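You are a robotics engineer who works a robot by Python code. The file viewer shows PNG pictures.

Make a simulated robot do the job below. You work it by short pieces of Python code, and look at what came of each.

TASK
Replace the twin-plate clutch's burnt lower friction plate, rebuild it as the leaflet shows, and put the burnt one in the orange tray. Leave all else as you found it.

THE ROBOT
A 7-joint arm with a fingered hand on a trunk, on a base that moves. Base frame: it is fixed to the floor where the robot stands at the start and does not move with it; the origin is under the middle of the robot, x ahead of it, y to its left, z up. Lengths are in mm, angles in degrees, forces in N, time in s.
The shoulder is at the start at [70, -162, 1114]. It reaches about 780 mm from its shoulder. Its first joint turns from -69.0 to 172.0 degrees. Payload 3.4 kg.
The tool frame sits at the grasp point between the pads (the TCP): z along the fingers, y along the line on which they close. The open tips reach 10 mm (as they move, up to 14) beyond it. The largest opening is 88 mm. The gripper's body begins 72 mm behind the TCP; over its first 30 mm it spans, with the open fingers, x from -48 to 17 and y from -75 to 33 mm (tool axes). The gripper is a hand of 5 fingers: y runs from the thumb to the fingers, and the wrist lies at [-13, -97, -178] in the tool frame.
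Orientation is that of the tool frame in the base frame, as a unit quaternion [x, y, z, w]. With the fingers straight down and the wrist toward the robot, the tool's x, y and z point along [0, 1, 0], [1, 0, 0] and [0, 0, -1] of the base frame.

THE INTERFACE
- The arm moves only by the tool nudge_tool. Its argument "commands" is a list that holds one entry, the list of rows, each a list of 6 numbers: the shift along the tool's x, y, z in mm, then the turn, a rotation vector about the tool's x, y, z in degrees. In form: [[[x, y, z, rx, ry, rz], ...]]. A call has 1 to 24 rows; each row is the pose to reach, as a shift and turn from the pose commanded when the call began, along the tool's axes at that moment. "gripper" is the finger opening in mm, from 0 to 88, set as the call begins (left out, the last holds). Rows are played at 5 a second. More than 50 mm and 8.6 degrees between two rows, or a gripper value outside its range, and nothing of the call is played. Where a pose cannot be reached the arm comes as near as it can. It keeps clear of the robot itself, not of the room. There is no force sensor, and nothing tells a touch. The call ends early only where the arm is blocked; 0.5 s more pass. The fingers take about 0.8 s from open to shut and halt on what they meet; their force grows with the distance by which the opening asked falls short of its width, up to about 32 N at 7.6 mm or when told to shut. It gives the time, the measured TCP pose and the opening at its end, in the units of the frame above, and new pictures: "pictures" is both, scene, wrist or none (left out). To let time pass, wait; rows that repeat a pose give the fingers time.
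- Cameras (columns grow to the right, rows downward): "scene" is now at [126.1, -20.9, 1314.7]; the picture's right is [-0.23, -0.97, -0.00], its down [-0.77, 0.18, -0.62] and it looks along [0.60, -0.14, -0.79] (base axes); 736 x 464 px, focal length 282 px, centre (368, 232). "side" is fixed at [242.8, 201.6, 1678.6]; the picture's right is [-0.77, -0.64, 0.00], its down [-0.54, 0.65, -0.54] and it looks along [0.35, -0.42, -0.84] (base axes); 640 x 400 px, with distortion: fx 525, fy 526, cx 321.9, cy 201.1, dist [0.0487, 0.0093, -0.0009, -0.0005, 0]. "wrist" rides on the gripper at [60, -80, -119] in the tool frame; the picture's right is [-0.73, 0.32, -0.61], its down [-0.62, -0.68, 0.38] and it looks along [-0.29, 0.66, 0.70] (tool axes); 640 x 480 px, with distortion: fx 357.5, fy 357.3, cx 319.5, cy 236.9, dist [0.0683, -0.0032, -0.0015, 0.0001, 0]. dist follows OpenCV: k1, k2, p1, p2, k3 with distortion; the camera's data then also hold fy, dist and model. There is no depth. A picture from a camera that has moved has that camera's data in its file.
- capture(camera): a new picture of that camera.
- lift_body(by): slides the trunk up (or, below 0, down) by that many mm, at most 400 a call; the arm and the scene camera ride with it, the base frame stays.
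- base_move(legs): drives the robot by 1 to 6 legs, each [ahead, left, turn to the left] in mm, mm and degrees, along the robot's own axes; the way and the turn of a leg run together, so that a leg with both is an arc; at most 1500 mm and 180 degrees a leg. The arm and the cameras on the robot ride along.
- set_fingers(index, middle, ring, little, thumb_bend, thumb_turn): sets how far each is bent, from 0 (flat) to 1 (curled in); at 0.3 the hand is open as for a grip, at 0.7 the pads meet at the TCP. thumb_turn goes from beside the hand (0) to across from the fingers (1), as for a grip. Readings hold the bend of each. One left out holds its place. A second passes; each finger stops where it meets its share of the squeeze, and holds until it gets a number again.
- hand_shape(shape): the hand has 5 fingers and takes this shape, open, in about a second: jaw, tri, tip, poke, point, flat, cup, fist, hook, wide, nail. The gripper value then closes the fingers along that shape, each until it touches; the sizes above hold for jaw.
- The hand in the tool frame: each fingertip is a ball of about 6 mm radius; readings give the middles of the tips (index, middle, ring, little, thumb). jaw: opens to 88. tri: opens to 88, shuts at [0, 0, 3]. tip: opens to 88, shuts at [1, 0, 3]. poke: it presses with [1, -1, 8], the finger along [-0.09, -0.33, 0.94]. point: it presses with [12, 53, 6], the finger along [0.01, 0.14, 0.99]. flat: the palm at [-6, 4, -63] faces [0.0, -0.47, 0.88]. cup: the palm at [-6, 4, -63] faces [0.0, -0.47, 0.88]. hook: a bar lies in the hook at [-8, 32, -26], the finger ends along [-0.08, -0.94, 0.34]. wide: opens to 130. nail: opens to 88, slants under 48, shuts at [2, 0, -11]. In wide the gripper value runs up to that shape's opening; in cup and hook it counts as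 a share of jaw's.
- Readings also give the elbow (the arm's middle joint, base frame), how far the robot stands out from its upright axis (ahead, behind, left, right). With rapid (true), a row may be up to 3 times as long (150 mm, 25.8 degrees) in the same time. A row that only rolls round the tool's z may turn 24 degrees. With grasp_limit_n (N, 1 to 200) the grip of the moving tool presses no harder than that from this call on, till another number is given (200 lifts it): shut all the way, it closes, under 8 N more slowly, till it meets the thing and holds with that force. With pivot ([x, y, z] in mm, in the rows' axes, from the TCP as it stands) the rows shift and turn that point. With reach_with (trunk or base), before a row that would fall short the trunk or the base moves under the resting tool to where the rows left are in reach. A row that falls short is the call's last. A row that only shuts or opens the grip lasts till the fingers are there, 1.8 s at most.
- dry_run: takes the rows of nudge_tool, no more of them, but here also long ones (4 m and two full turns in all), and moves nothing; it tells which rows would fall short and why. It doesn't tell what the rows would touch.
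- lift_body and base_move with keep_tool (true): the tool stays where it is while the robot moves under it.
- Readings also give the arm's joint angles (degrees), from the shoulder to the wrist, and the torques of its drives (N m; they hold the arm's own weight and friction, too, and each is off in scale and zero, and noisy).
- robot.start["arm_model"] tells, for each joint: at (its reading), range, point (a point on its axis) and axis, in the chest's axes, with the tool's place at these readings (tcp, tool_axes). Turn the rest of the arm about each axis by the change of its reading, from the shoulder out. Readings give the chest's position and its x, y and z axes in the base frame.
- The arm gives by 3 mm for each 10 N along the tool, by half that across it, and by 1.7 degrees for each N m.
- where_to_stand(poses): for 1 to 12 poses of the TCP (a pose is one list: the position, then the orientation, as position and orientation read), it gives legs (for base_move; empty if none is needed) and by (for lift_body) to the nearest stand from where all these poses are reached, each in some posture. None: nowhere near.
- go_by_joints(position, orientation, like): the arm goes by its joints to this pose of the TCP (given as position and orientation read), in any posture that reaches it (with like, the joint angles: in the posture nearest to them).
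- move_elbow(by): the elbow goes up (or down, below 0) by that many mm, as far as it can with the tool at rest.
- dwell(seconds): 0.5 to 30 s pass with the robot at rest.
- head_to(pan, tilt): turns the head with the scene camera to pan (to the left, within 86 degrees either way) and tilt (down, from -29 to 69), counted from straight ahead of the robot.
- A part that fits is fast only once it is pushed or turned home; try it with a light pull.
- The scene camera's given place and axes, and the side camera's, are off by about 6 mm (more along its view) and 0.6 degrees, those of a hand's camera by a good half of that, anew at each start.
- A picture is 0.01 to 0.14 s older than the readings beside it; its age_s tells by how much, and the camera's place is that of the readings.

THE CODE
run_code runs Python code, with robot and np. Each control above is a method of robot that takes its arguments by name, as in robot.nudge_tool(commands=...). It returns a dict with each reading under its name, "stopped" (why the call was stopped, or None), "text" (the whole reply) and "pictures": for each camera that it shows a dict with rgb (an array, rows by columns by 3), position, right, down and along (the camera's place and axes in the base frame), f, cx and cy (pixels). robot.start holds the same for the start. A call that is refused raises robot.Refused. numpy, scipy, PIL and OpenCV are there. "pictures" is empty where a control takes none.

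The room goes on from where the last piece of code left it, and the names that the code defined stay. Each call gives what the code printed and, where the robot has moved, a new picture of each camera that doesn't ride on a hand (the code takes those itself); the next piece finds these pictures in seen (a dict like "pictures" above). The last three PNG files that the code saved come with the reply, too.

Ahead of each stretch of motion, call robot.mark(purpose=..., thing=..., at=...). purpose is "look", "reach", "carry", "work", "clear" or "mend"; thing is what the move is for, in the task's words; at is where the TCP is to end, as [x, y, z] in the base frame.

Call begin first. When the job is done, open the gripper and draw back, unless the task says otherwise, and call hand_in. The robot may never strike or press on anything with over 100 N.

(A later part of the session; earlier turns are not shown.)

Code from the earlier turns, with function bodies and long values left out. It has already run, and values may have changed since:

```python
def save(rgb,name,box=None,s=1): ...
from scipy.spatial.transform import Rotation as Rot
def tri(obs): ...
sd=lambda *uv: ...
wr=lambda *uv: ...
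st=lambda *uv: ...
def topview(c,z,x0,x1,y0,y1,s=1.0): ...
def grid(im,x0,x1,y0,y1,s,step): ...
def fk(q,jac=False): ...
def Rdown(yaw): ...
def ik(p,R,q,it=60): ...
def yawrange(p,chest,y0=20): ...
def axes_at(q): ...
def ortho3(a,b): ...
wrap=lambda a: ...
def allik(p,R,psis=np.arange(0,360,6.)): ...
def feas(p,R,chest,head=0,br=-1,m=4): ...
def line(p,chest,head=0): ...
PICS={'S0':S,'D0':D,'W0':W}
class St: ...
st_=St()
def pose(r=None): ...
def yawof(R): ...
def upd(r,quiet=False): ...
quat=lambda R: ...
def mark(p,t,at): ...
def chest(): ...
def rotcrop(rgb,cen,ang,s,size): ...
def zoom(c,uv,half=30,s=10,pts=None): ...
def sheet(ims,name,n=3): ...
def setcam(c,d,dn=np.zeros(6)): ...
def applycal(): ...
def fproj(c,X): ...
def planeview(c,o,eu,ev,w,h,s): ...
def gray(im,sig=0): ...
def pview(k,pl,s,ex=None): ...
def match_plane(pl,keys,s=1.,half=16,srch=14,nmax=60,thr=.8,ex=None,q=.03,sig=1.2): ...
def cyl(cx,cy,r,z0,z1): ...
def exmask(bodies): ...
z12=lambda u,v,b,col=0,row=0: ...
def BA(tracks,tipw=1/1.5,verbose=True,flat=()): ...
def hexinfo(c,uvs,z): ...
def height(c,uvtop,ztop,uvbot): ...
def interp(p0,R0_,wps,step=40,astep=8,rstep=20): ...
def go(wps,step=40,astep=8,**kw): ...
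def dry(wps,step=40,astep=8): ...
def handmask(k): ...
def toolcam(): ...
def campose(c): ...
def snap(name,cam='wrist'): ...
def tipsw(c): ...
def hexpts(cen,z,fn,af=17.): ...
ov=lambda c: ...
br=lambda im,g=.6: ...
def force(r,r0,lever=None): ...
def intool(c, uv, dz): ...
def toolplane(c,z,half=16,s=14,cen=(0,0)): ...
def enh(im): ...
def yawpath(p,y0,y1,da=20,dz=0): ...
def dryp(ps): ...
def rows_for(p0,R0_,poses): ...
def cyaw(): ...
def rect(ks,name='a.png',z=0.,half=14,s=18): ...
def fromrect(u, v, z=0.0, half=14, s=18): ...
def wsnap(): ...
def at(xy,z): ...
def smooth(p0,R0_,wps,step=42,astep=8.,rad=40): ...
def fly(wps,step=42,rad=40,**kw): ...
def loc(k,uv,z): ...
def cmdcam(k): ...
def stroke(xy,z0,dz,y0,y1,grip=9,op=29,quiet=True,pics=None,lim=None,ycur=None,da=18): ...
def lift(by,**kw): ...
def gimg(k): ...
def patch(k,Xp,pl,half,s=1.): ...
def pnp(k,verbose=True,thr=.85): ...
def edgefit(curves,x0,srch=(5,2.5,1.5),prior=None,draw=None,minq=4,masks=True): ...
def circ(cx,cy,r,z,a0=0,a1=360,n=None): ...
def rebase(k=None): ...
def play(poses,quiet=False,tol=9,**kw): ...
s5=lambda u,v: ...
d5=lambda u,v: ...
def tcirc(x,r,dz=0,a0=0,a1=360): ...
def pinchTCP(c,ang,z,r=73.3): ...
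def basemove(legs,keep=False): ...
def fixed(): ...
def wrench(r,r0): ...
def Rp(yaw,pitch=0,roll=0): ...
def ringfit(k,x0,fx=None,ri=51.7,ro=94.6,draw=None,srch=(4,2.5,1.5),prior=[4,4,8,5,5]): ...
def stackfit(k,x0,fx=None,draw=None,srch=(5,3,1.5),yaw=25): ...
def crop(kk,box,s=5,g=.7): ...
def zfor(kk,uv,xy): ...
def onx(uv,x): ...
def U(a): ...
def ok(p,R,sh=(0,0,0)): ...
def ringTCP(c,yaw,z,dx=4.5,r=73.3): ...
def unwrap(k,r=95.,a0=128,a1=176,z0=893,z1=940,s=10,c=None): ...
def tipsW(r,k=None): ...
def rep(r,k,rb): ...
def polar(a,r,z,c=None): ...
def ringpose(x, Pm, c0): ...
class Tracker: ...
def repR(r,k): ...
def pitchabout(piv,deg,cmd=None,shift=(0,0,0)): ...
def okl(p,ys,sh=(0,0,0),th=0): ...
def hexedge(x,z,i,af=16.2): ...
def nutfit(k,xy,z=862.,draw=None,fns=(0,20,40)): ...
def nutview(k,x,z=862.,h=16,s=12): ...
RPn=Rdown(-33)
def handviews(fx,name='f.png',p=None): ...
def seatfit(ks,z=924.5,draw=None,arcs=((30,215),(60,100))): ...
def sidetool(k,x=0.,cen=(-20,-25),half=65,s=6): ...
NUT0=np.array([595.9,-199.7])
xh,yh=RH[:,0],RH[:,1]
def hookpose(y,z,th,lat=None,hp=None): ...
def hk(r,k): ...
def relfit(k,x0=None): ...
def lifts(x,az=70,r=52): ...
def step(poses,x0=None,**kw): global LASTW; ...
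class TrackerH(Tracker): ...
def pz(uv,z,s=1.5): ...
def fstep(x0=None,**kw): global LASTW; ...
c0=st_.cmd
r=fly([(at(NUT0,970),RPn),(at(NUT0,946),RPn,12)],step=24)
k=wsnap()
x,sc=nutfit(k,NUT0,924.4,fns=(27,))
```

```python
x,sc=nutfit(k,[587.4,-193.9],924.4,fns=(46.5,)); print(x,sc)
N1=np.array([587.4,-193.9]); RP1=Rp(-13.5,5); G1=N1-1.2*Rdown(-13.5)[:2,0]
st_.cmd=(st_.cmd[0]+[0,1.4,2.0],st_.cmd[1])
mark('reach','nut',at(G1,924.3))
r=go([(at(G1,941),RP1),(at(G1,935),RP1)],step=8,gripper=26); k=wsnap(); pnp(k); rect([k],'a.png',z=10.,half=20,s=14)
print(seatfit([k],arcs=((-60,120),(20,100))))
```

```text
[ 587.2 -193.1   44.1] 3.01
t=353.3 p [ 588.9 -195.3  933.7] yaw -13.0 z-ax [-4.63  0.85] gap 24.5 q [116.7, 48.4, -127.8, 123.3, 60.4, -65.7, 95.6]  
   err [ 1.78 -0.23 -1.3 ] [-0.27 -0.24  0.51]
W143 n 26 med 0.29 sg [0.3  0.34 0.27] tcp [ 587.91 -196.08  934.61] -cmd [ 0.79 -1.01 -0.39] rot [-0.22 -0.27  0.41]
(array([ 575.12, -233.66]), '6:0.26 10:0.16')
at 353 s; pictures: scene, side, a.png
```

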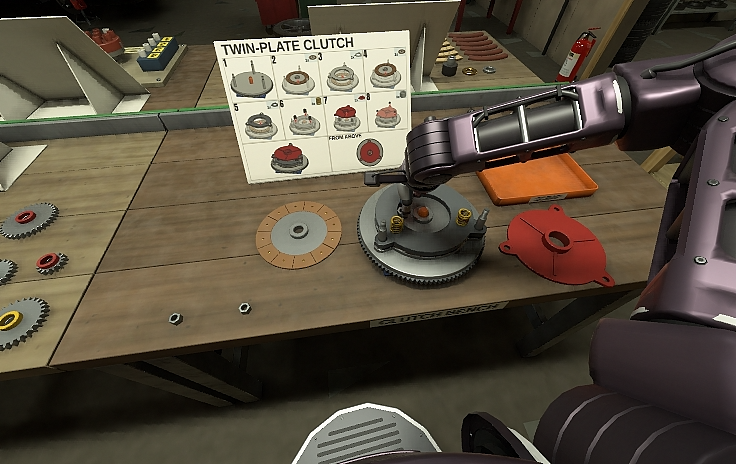

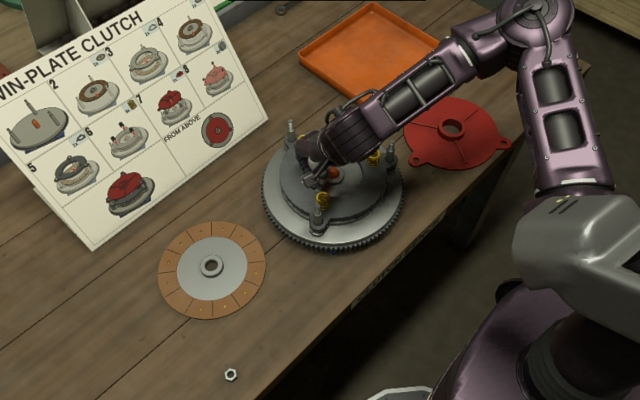

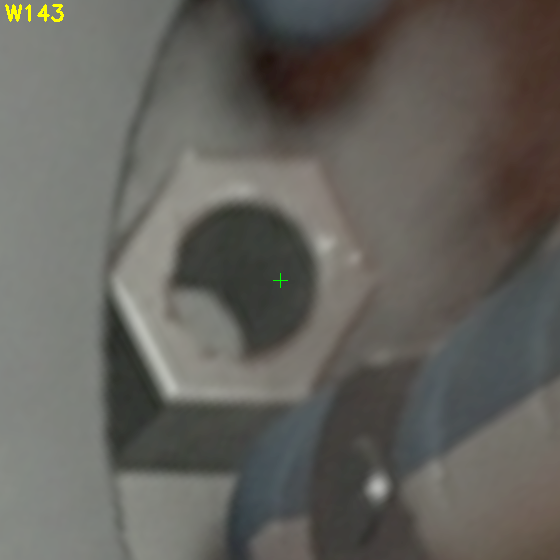

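```python
R_=Rdown(-13.5); G1=st_.cmd[0][:2]+1.6*R_[:2,0]-.9*R_[:2,1]; rb=st_.r
r=go([(at(G1,924.4),RP1)],step=6,quiet=True); print(force(r,rb)[0])
r=play([st_.cmd],gripper=10,grasp_limit_n=6); k1=wsnap(); pnp(k1); print(r['fingertips'])
RC=np.array([575.1,-233.5]); YP=-36; RQ=Rdown(YP); xq,yq=RQ[:,0],RQ[:,1]
N2=(at(RC,0)-24*xq-32*yq)[:2]; print(N2,np.linalg.norm(N2-RC)); RP2=Rp(84,5)
mark('carry','nut',at(N2,924))
p0=st_.cmd[0]
r=fly([(p0+[0,-1,18],RP1,9),(at(p0[:2]+[-8,-14],990),Rp(-5,5)),(at(N2+[10,4],992),Rp(78,5)),(at(N2,962),RP2),(at(N2,940),RP2,11)],step=30,rad=15); k=wsnap(); pnp(k)
rect([k1,k],'a.png',z=0.,half=20,s=14); save(br(PICS[k]['rgb'],.8),'b.png',None,1.5)
```

```text
[ 0.13  0.23 -0.16]
t=355.4 p [ 586.7 -194.   923.7] yaw -13.2 z-ax [-4.47  0.84] gap 16.3 q [115.0, 48.1, -128.0, 123.5, 58.4, -65.6, 97.2]  
   err [ 0.08 -0.7  -0.7 ] [-0.3  -0.4   0.34]
W144 n 25 med 0.31 sg [0.3  0.34 0.34] tcp [ 587.01 -194.93  924.08] -cmd [ 0.4  -1.62 -0.32] rot [-0.27 -0.31  0.39]
[[1.4, 12.8, 2.2], [-7.3, -3.4, -43.2], [-20.8, -5.6, -49.9], [-29.2, -6.3, -55.7], [-0.6, -13.4, 2.4]]
[ 535.1  -234.11] 39.99999999999995
t=359.4 p [ 533.5 -235.4  940.5] yaw 84.3 z-ax [-0.38 -5.25] gap 16.1 q [110.2, 66.8, -117.5, 109.1, 119.9, -58.0, -53.8]  
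   err [-1.6  -1.29  0.5 ] [-0.28 -0.12  0.27]
W145 n 10 med 0.43 sg [0.46 0.51 0.64] tcp [ 533.93 -235.65  938.91] -cmd [-1.17 -1.54 -1.09] rot [-0.37 -0.19  0.13]
at 359 s; pictures: scene, side, a.png, b.png
```

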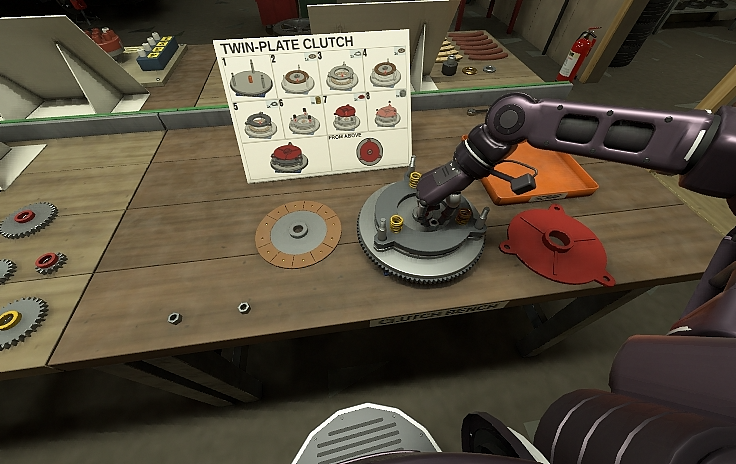

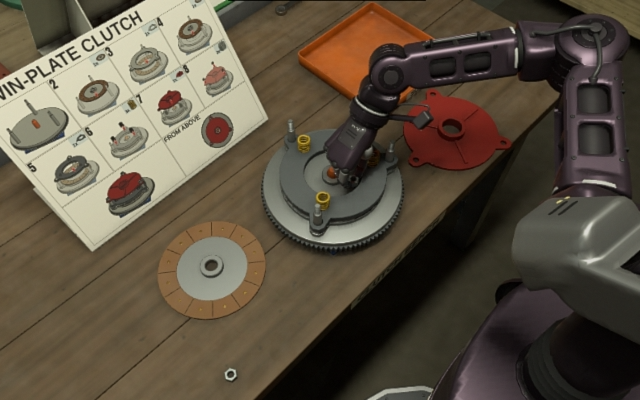

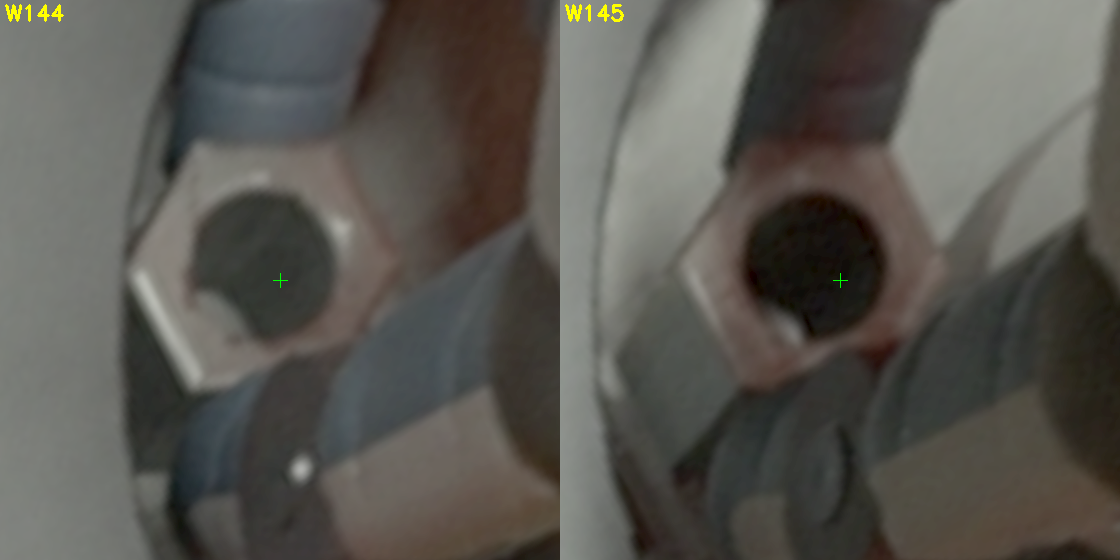

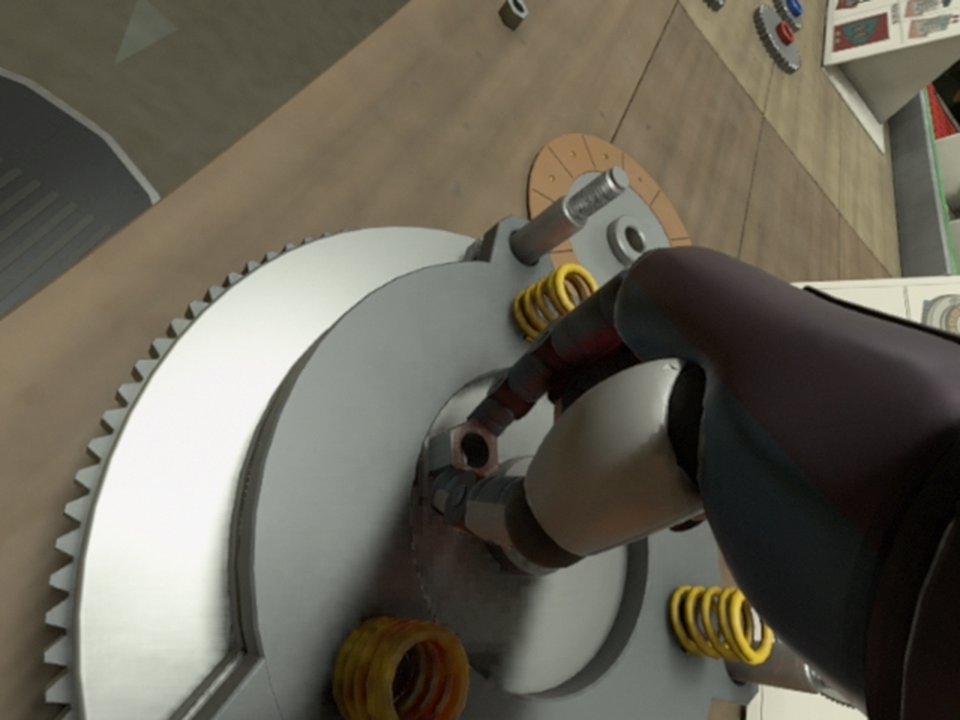

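```python
st_.cmd=(np.array([533.8,-235.6,939.6]),st_.cmd[1]); G2=np.array([536.7,-235.3]); rb=st_.r
r=go([(at(G2,930),RP2),(at(G2,923.8),RP2,4)],step=10); k0=wsnap(); pnp(k0); print(force(r,rb)[0])
mark('clear','nut',at(G2,990))
r=play([st_.cmd],gripper=24,quiet=True,grasp_limit_n=22); k1=wsnap(); pnp(k1); print(r['fingertips'])
rect([k0,k1],'a.png',z=0.,half=20,s=14)
GQ=at(RC,0)-73.3*yq+2.5*xq
mark('reach','pressure plate',at(GQ,922))
r=fly([(at(G2,945),RP2,11),(at(G2+[-3,5],1000),Rdown(75)),(at(GQ,1000),Rdown(-25)),(at(GQ,972),RQ)],step=30,rad=15)
r=upd(robot.set_fingers(index=.43,middle=.43,ring=.30,thumb_bend=.43)); print(r['fingertips'],r['bend']); k=wsnap(); pnp(k); fx=fixed()
save(br(PICS[k]['rgb'],.8),'b.png',None,2); handviews(fx,p=at(N2,930))
```

```text
t=360.6 p [ 539.1 -235.5  923.6] yaw 84.1 z-ax [-0.27 -5.37] gap 15.6 q [107.6, 66.0, -117.7, 107.8, 119.4, -56.1, -55.2]  
   err [ 2.4 -0.2 -0.2] [-0.4  -0.23  0.16]
W146 n 12 med 0.44 sg [0.44 0.49 0.56] tcp [ 538.76 -235.31  922.47] -cmd [ 2.06 -0.01 -1.33] rot [-0.37 -0.18  0.15]
[ 0.05  0.39 -0.44]
W147 n 12 med 0.40 sg [0.44 0.49 0.56] tcp [ 538.85 -235.54  922.72] -cmd [ 2.15 -0.24 -1.08] rot [-0.37 -0.23  0.11]
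[[2.0, 15.7, 2.1], [-7.5, -1.7, -49.2], [-20.5, -3.8, -55.4], [-29.8, -5.2, -59.0], [1.3, -14.8, 2.0]]
t=365.7 p [ 518.7 -188.9  970.3] yaw -35.6 z-ax [ 0.26 -0.25] gap 23.1 q [130.6, 38.3, -134.5, 139.8, 68.2, -80.5, 134.0]  
   err [ 1.43 -0.51 -1.7 ] [-0.25 -0.26  0.36]
t=367.0 p [ 518.9 -187.5  971.7] yaw -35.7 z-ax [ 0.26 -0.25] gap 57.3 q [130.6, 38.3, -134.4, 139.8, 68.4, -80.6, 133.9]  
[[4.8, 36.3, 4.0], [-8.2, 11.0, -15.4], [-22.2, 4.6, -21.8], [-30.6, -7.8, -52.5], [-2.8, -37.0, 1.9]] [0.43, 0.74, 0.78, 0.96, 0.42, 1.0]
W148 n 37 med 0.25 sg [0.45 0.45 0.6 ] tcp [ 519.21 -188.76  971.53] -cmd [ 1.94 -0.36 -0.47] rot [-0.22 -0.41  0.21]
at 367 s; pictures: scene, side, a.png, b.png, f.png
```

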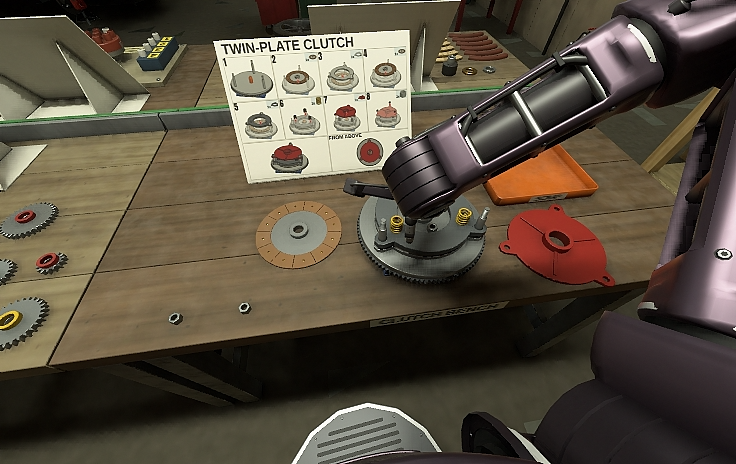

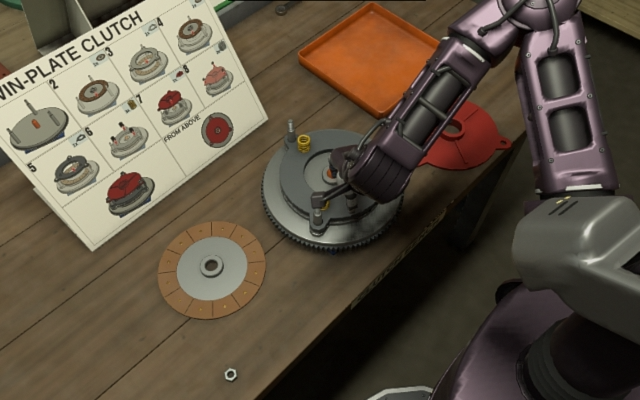

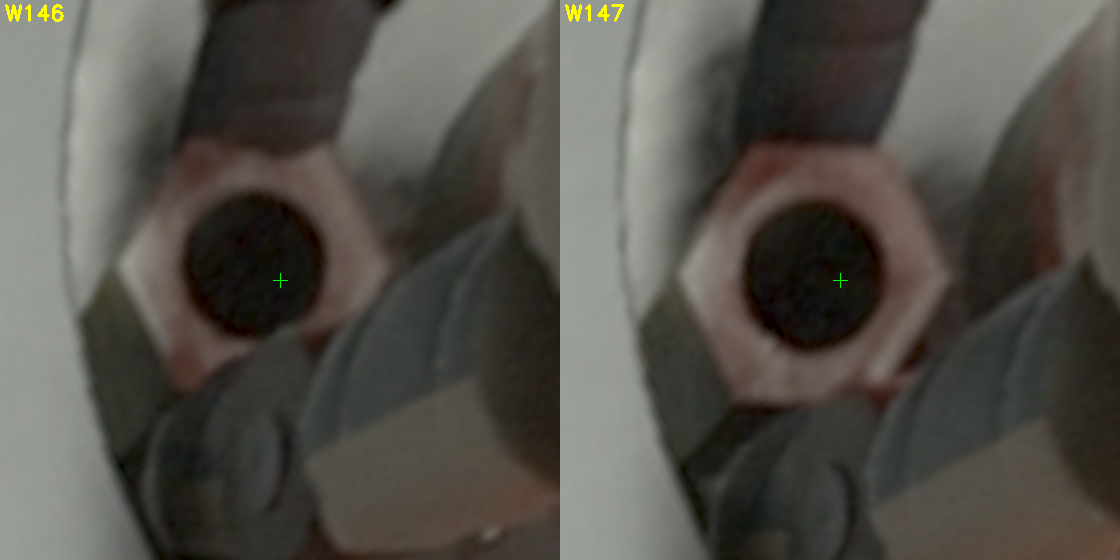

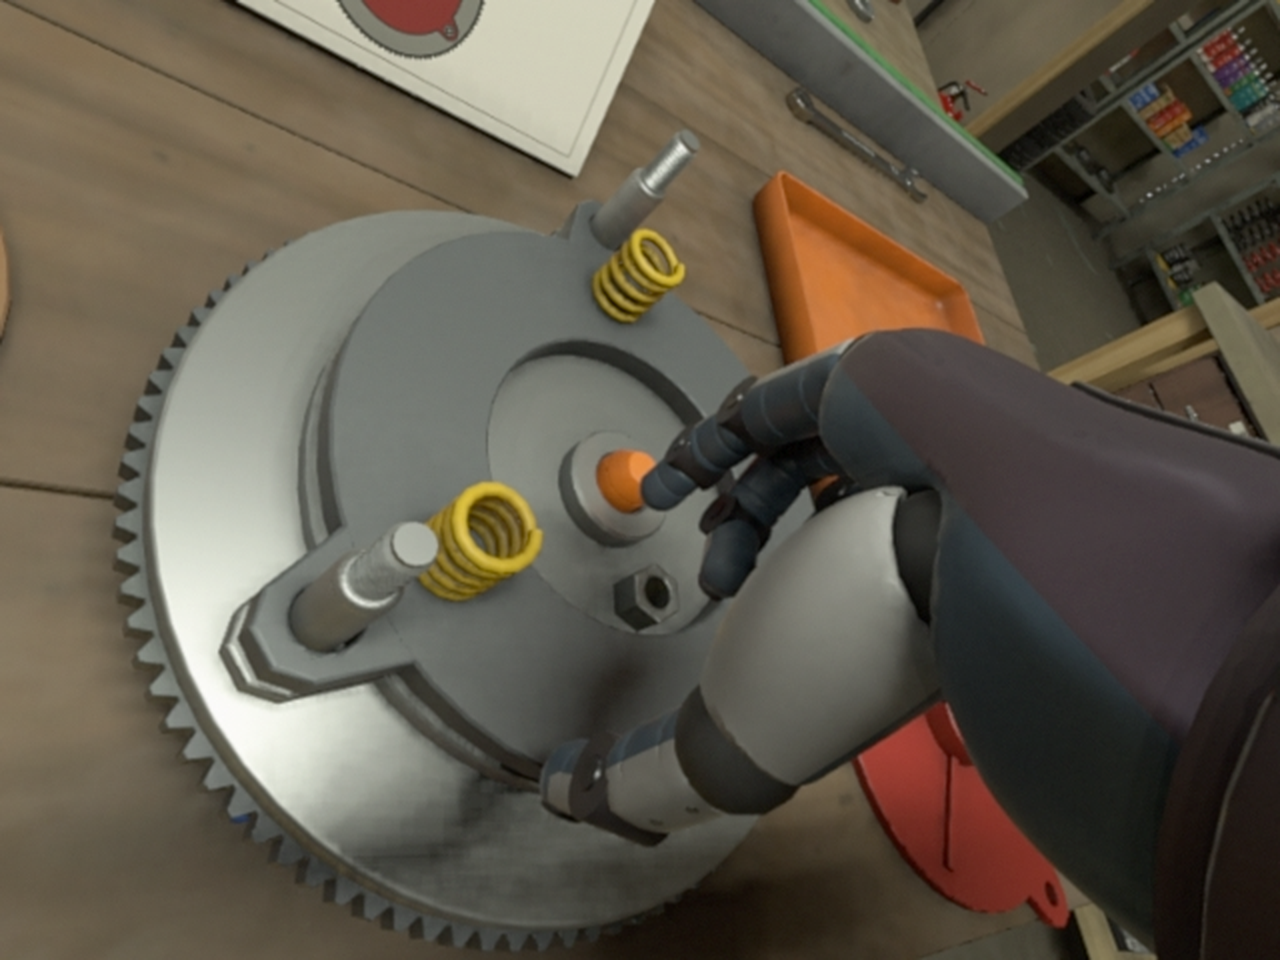

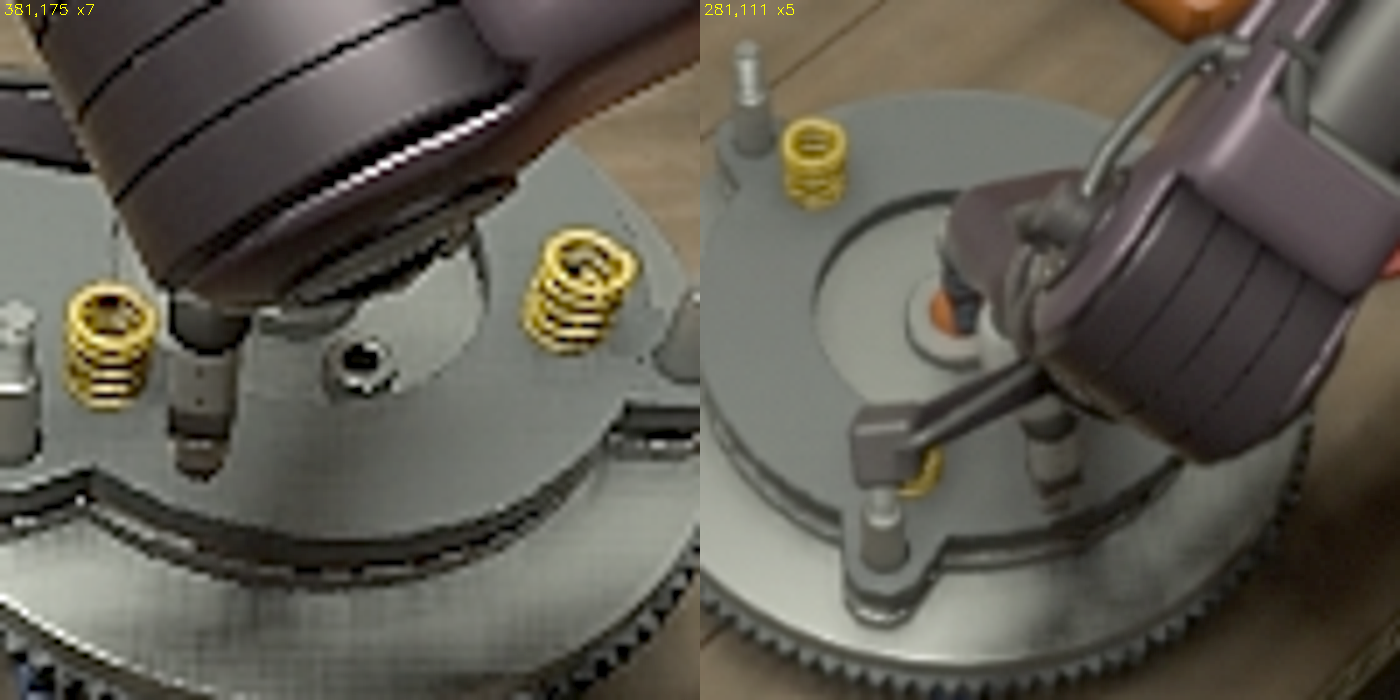

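```python
x,sc=nutfit(k,[537.2,-235],924.4,fns=(24,)); print(x,sc); sheet([nutview(k,x,924.4)],'a.png',1)
print(seatfit([k],arcs=((-50,110),(20,95)))); d=at(x[:2],0)-at(RC,0); print('nut lat',d@xq,'yc',-d@yq)
st_.cmd=(st_.cmd[0]+[1.6,0,-.4],st_.cmd[1])
r=go([(at(GQ,950),RQ)],step=5); print(r['fingertips'],r['bend']); k=wsnap(); pnp(k)
```

```text
[ 536.4 -236.    25.7] 2.95
(array([ 575.21, -233.55]), '29:0.32 13:0.06')
nut lat -24.769831749656106 yc 29.83949455157932
t=368.6 p [ 516.5 -187.5  949.9] yaw -35.7 z-ax [ 0.26 -0.25] gap 57.5 q [131.8, 33.0, -142.0, 140.1, 64.6, -74.5, 140.1]  
   err [-0.77  0.89 -0.1 ] [-0.25 -0.26  0.26]
[[4.8, 36.3, 4.0], [-9.1, 31.3, 0.4], [-22.4, 31.4, -4.3], [-30.6, -7.8, -52.5], [-2.8, -37.0, 1.9]] [0.43, 0.47, 0.49, 0.96, 0.44, 1.0]
W149 n 32 med 0.26 sg [0.46 0.44 0.61] tcp [ 517.19 -188.15  950.98] -cmd [-0.08  0.24  0.98] rot [-0.22 -0.39  0.19]
at 369 s; pictures: scene, side, a.png
```

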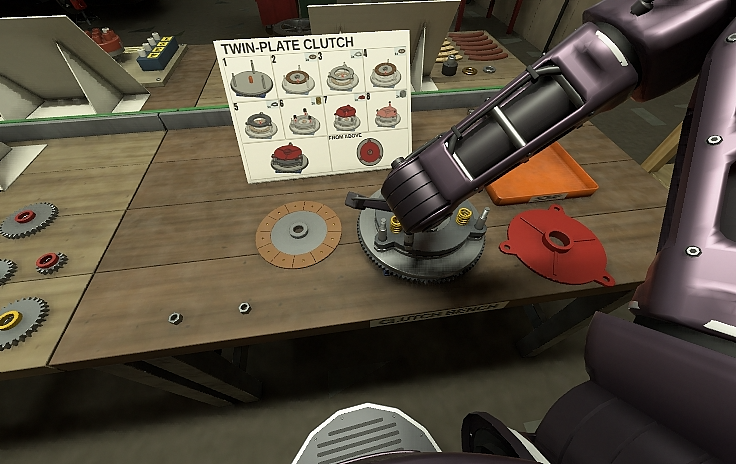

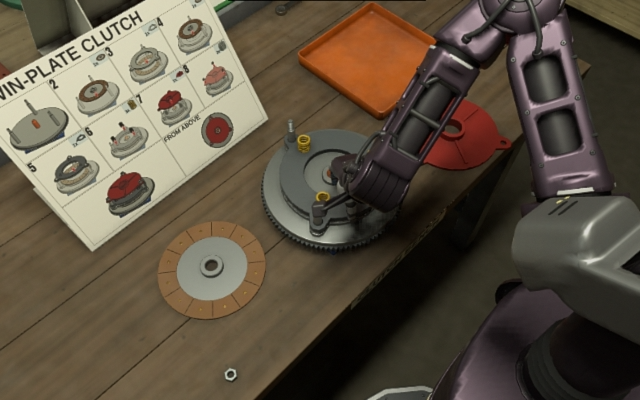

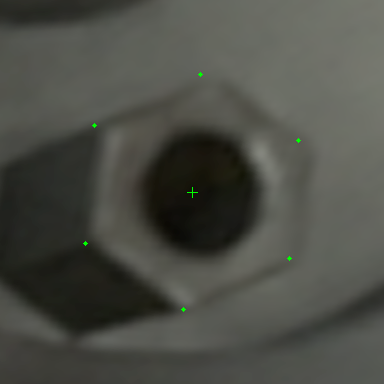

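```python
N2=np.array([536.5,-236.8]); YP=-29; RQ=Rdown(YP); xq,yq=RQ[:,0],RQ[:,1]; RQ3=Rp(YP,-3)
GQ=at(RC,0)-73.3*yq+2.5*xq; d=at(N2,0)-at(RC,0); print('nut lat',d@xq,'yc',-d@yq)
st_.cmd=(st_.cmd[0]+[-.2,.4,.6],st_.cmd[1])
r=upd(robot.set_fingers(ring=.21),True); print(r['fingertips'],r['bend'])
r=go([(at(GQ,943),RQ3),(at(GQ,936),RQ3)],step=7); k=wsnap(); pnp(k); rb=r
def pq(r,k):
    T=tipsW(r,k); d=T-at(RC,0); p,R=campose(PICS[k])
    print(k,'lag',np.round(st_.cmd[0]-p,1),'F',np.round(force(r,rb)[0]@np.c_[xq,yq,[0,0,1]],1),'| i,m,r,t lat',np.round(d@xq,1)[[0,1,2,4]],'yc',np.round(-d@yq,1)[[0,1,2,4]],'z',T[[0,1,2,4],2],'bend',r['bend'],'t',r['time'])
pq(r,k); save(br(PICS[k]['rgb'],.8),'b.png',None,2)
```

```text
nut lat -21.59989637506864 yc 32.16044894876778
[[4.8, 36.3, 4.0], [-8.8, 36.8, 3.1], [-24.3, 54.4, -2.6], [-30.6, -7.8, -52.5], [-2.8, -37.0, 1.9]] [0.43, 0.43, 0.26, 0.96, 0.44, 1.0]
t=371.2 p [ 513.2 -195.3  935.7] yaw -28.9 z-ax [ 2.6  -1.92] gap 57.3 q [129.4, 35.0, -145.3, 143.7, 53.4, -75.5, 139.8]  
   err [ 1.    0.48 -0.3 ] [-0.47  0.03  0.07]
W150 n 22 med 0.35 sg [0.52 0.51 0.66] tcp [ 513.09 -195.92  935.56] -cmd [ 0.89 -0.14 -0.44] rot [-0.4   0.05 -0.  ]
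W150 lag [-0.9  0.1  0.4] F [0. 0. 0.] | i,m,r,t lat [  7.6  -6.  -22.    0. ] yc [ 36.   35.6  11.2 109.3] z [933.5 934.5 942.6 931.7] bend [0.43, 0.43, 0.21, 0.96, 0.44, 1.0] t 371.2
at 371 s; pictures: scene, side, b.png
```

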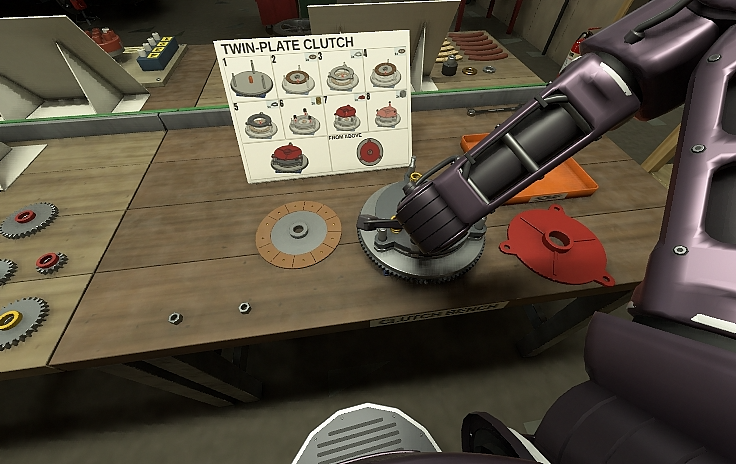

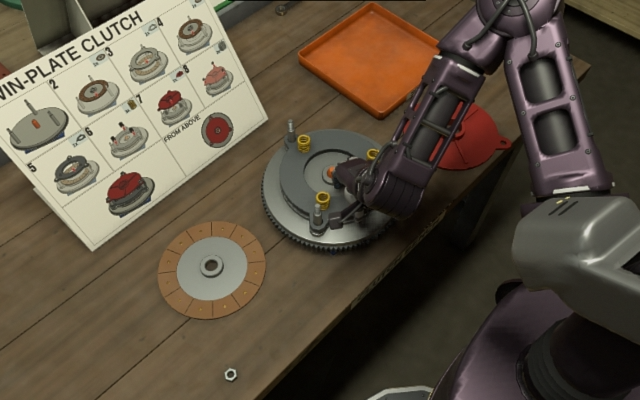

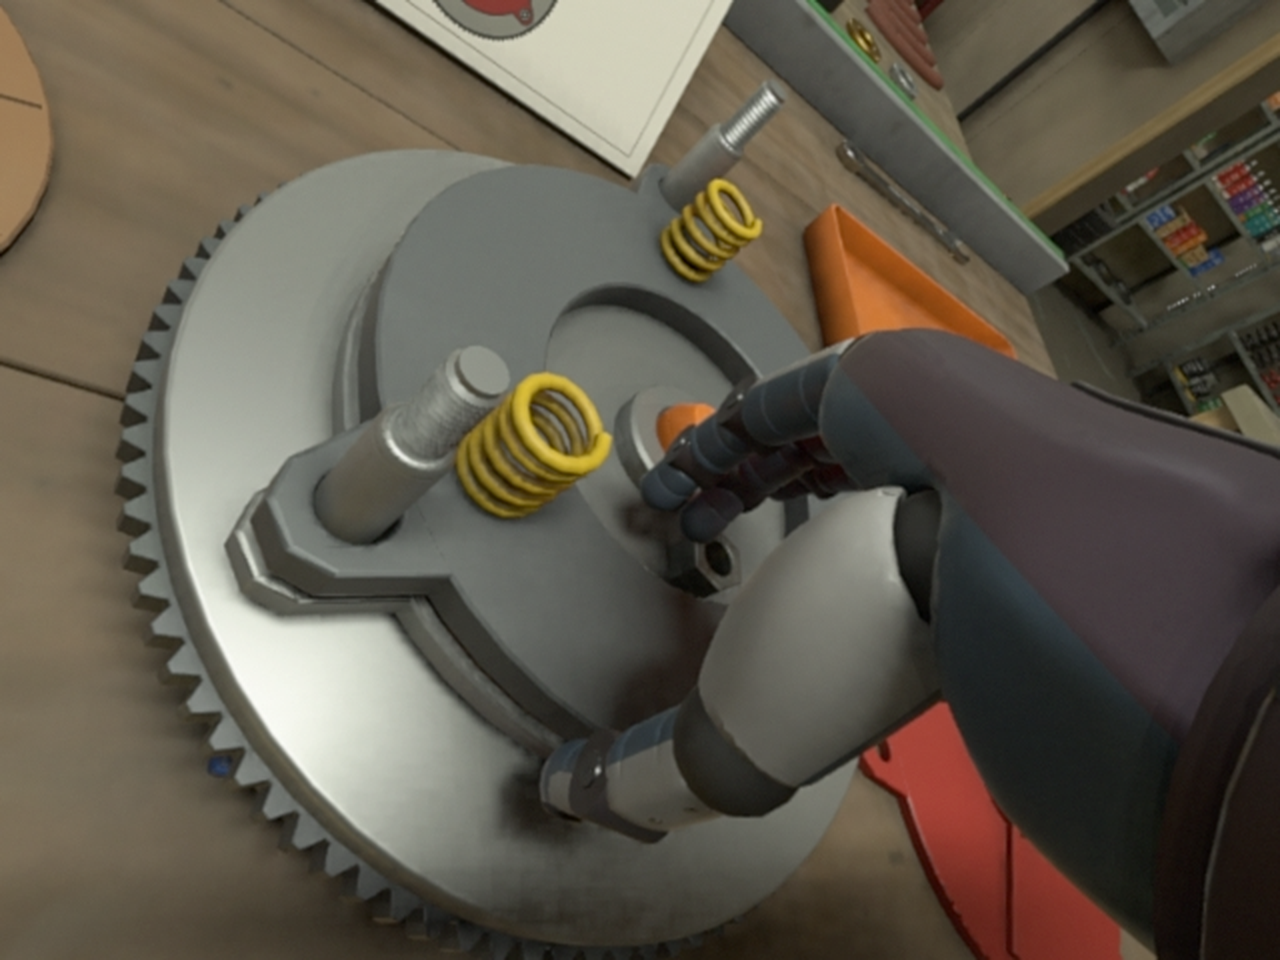

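```python
def about(cmd,piv_w,axis_w,deg,shift=(0,0,0)):
    Q=Rot.from_rotvec(np.radians(deg)*np.array(axis_w)).as_matrix(); return (Q@(cmd[0]-piv_w)+piv_w+np.array(shift,float),Q@cmd[1])
cG=(at(GQ,921),RQ3); PIVF=at(RC,912.3)+92*yq
cL=about(cG,PIVF,xq,5.5,(0,0,4)); print(cL[0],cL[1][:,1])
def rolled(c,deg,x=4.): return about(c,c[0]+c[1]@np.array([x,0,3.]),c[1][:,1],deg)
print(rolled(cL,25)[1][:,0])
print(dryp([cG,cL,rolled(cL,10),rolled(cL,20),rolled(cL,30),rolled(cL,38)]))
print([ (j['range']) for j in robot.start['arm_model']['joints']] if 'joints' in robot.start['arm_model'] else robot.start['arm_model'].keys())
```

```text
[ 513.6  -196.55  940.8 ] [ 0.87 -0.48 -0.04]
[0.46 0.78 0.42]
would fall short: row 4, 5, 6 (row 4: joint 4 at its end (1 is at the shoulder); short by 2.0 mm and 11.0 degrees; the last pose is in reach with the trunk moved by 50.0 mm; with reach_with the robot looks for a place from which the rows are in reach)
fingertips at the last pose, as now bent (base frame): [[548.0, -209.0, 936.0], [542.0, -219.0, 928.0], [555.0, -246.0, 923.0], [481.0, -243.0, 960.0], [481.0, -181.0, 935.0]]
dict_keys(['at', 'range', 'point', 'axis', 'slides', 'tcp', 'tool_axes'])
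at 371 s; pictures: scene, side
```

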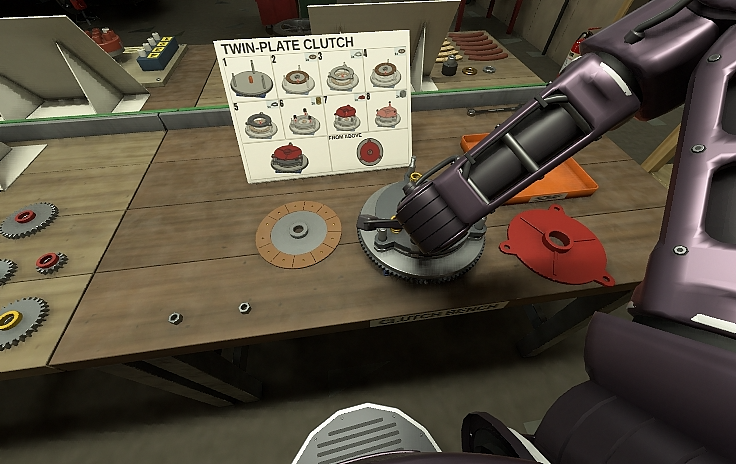

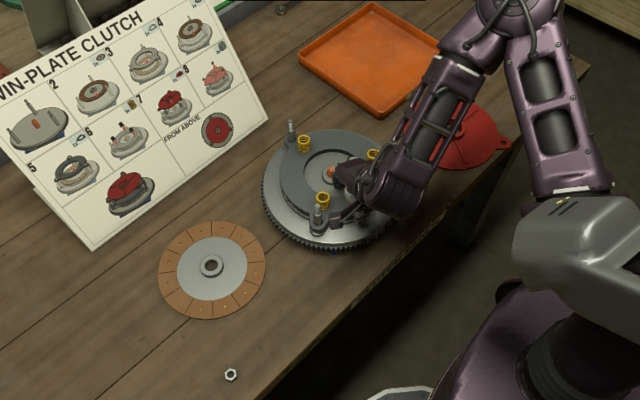

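```python
seq=[cG,cL,rolled(cL,10),rolled(cL,20),rolled(cL,30),rolled(cL,38)]
for h in (50,80,105):
    print(h,dryp([(p-[0,0,h],R) for p,R in seq]).split('\n')[0], ok((532,180,868),Rdown(85),(0,0,h)),ok((532,180,1000),Rdown(85),(0,0,h)),ok((575,-232,923),Rdown(80),(0,0,h)))
print(np.array(robot.start['arm_model']['range']).tolist())
```

```text
50 would fall short: row 5 (row 5: joint 4 at its end (1 is at the shoulder); short by 3.0 mm and 4.0 degrees; another posture of the arm reaches the last pose; with reach_with the robot looks for a place from which the rows are in reach) . . .
80 every row is in reach . . .
105 every row is in reach . . .
[[-66.0, 170.0], [-23.0, 147.0], [-147.0, 147.0], [2.0, 144.0], [-164.0, 164.0], [-81.0, 81.0], [-172.0, 172.0]]
at 371 s; pictures: scene, side
```

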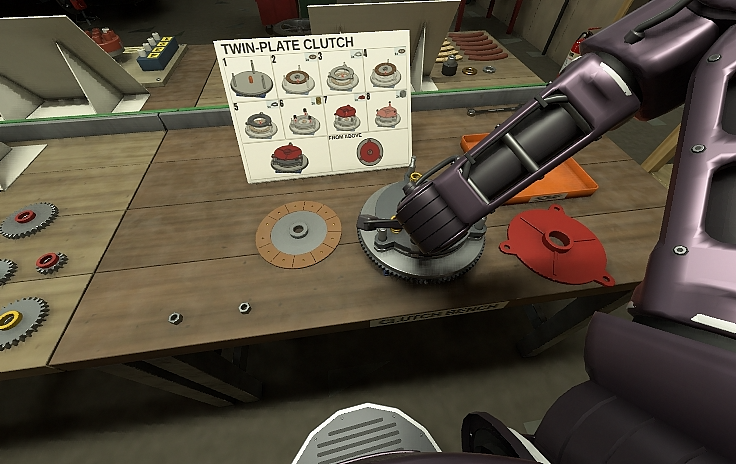

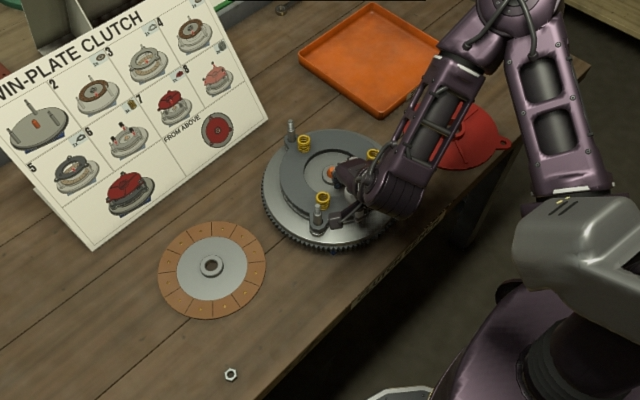

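```python
r=upd(robot.lift_body(by=100,keep_tool=True)); k=wsnap(); pnp(k); print(r['chest position'])
p,R=campose(PICS[k]); st_.cmd=((p+pose()[0])/2,R)
r=go([(at(GQ,927),RQ3)],step=5,quiet=True); k=wsnap(); pnp(k); rb=r; pq(r,k); print(r['joint angles'])
```

```text
t=371.7 p [ 513.3 -195.2  935.8] yaw -29.1 z-ax [ 2.48 -1.73] gap 57.3 q [129.4, 35.0, -145.3, 143.7, 53.4, -75.5, 139.8]  
W151 n 23 med 0.28 sg [0.51 0.5  0.65] tcp [ 513.21 -195.86  935.62] -cmd [ 1.   -0.08 -0.38] rot [-0.37  0.05 -0.02]
[112.5, -22.2, 1137.6]
W152 n 21 med 0.32 sg [0.51 0.51 0.65] tcp [ 513.66 -196.06  926.26] -cmd [ 1.46 -0.28 -0.74] rot [ 0.2  -0.11  0.42]
W152 lag [-1.5  0.3  0.7] F [0. 0. 0.] | i,m,r,t lat [  8.   -5.5 -21.4  -0.1] yc [ 35.4  34.9  10.4 108.7] z [924.2 925.1 932.9 922.4] bend [0.43, 0.43, 0.21, 0.96, 0.44, 1.0] t 372.4
[127.6, 35.3, -145.7, 143.7, 51.0, -75.6, 140.8]
at 372 s; pictures: scene, side
```

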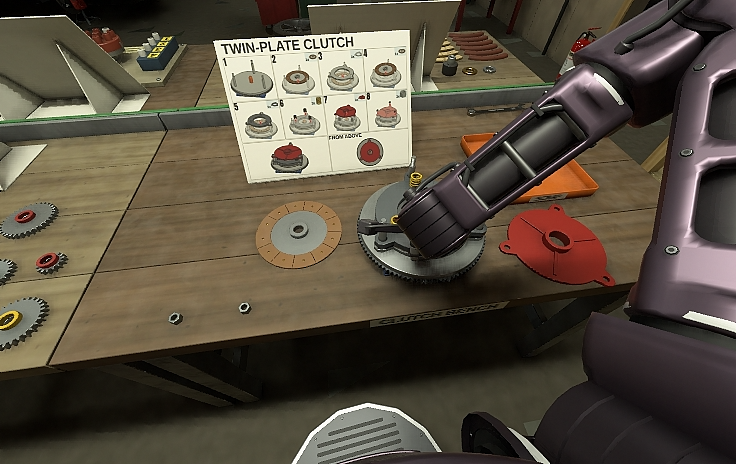

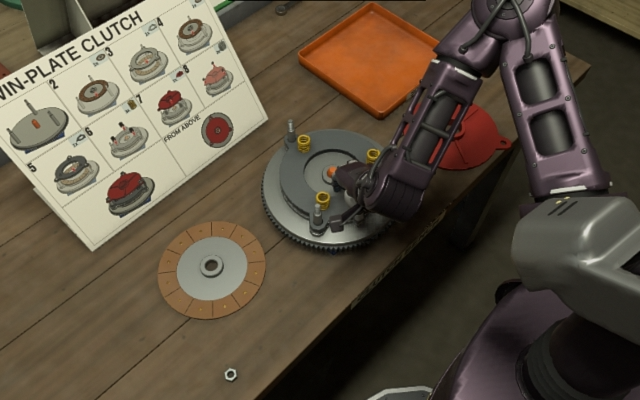

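```python
st_.cmd=(st_.cmd[0]+[1.2,0,-.5],st_.cmd[1])
r=lift(95); print(st_.r['chest position'],pose()[0],st_.cmd[0])
r=go([(at(GQ,960),RQ3),(at(GQ,936),RQ3,12)],step=32); k=wsnap(); pnp(k); rb=r; pq(r,k)
print(dryp(seq).split('\n')[0])
```

```text
t=374.1 p [ 513.4 -194.6 1021.7] yaw -28.5 z-ax [ 2.71 -1.19] gap 57.3 q [127.7, 35.0, -146.2, 143.6, 50.7, -75.2, 141.1]  
   err [-0.    1.18  0.2 ] [111.2, -22.9, 1231.8]
[111.2, -22.9, 1231.8] [ 513.4 -194.6 1021.7] [ 513.4  -195.78 1021.5 ]
t=375.3 p [ 513.2 -195.2  935.6] yaw -28.6 z-ax [ 2.98 -1.43] gap 57.7 q [108.2, 33.4, -146.7, 137.6, 35.4, -80.7, 148.0]  
   err [ 1.    0.58 -0.4 ] [ 0.01 -0.35  0.4 ]
W153 n 23 med 0.26 sg [0.51 0.51 0.66] tcp [ 513.83 -194.67  936.22] -cmd [1.63 1.1  0.22] rot [-0.01 -0.3   0.3 ]
W153 lag [-1.6 -1.1 -0.2] F [0. 0. 0.] | i,m,r,t lat [  9.2  -4.3 -20.3   1.3] yc [ 36.   35.4  11.  109.2] z [934.3 935.2 943.2 932.2] bend [0.43, 0.43, 0.21, 0.96, 0.44, 1.0] t 375.3
every row is in reach
at 375 s; pictures: scene, side
```

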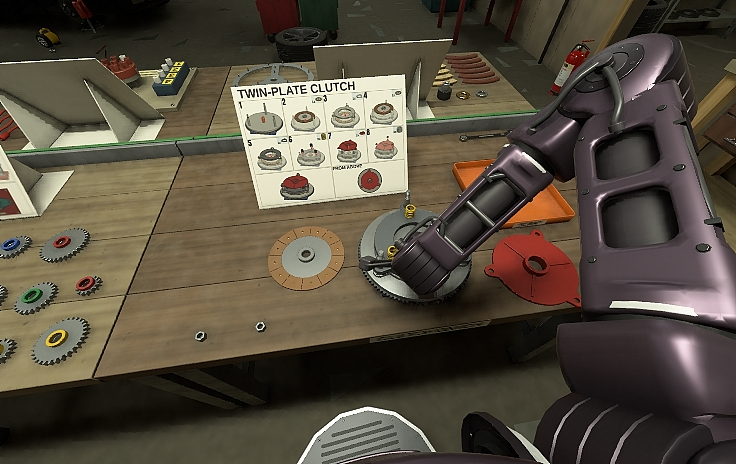

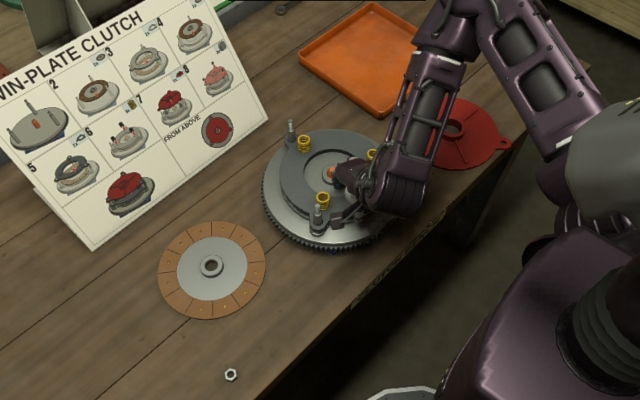

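```python
st_.cmd=(st_.cmd[0]+[1.4,.8,0],st_.cmd[1])
r=go([(at(GQ,927),RQ3),(at(GQ,921),RQ3,3)],step=9,quiet=True); k=wsnap(); pnp(k); pq(r,k); rb=r; print(r['joint angles'])
r=upd(robot.set_fingers(index=.66,middle=.66,thumb_bend=.66),True); k=wsnap(); pnp(k); pq(r,k)
save(br(PICS[k]['rgb'],.8),'b.png',None,2)
```

```text
W154 n 19 med 0.33 sg [0.5  0.5  0.65] tcp [ 511.26 -197.85  920.92] -cmd [-0.94 -2.07 -0.08] rot [0.08 0.17 0.49]
W154 lag [0.9 2.1 0.1] F [ 0.3 -0.5 -1.3] | i,m,r,t lat [  5.4  -8.3 -24.   -2.9] yc [ 36.7  36.1  11.6 110. ] z [918.7 919.6 927.4 917.2] bend [0.43, 0.43, 0.21, 0.96, 0.44, 1.0] t 376.5
[105.4, 33.4, -147.1, 136.2, 33.4, -80.5, 148.5]
W155 n 20 med 0.31 sg [0.52 0.53 0.66] tcp [ 506.79 -195.1   923.93] -cmd [-5.42  0.67  2.93] rot [0.21 0.32 0.32]
W155 lag [ 5.4 -0.7 -2.9] F [ 1.   5.9 -1.5] | i,m,r,t lat [  8.7  -8.9 -24.    0.6] yc [49.9 50.5 16.9 99. ] z [919.1 921.7 930.2 918.1] bend [0.48, 0.49, 0.21, 0.96, 0.65, 1.0] t 377.8
at 378 s; pictures: scene, side, b.png
```

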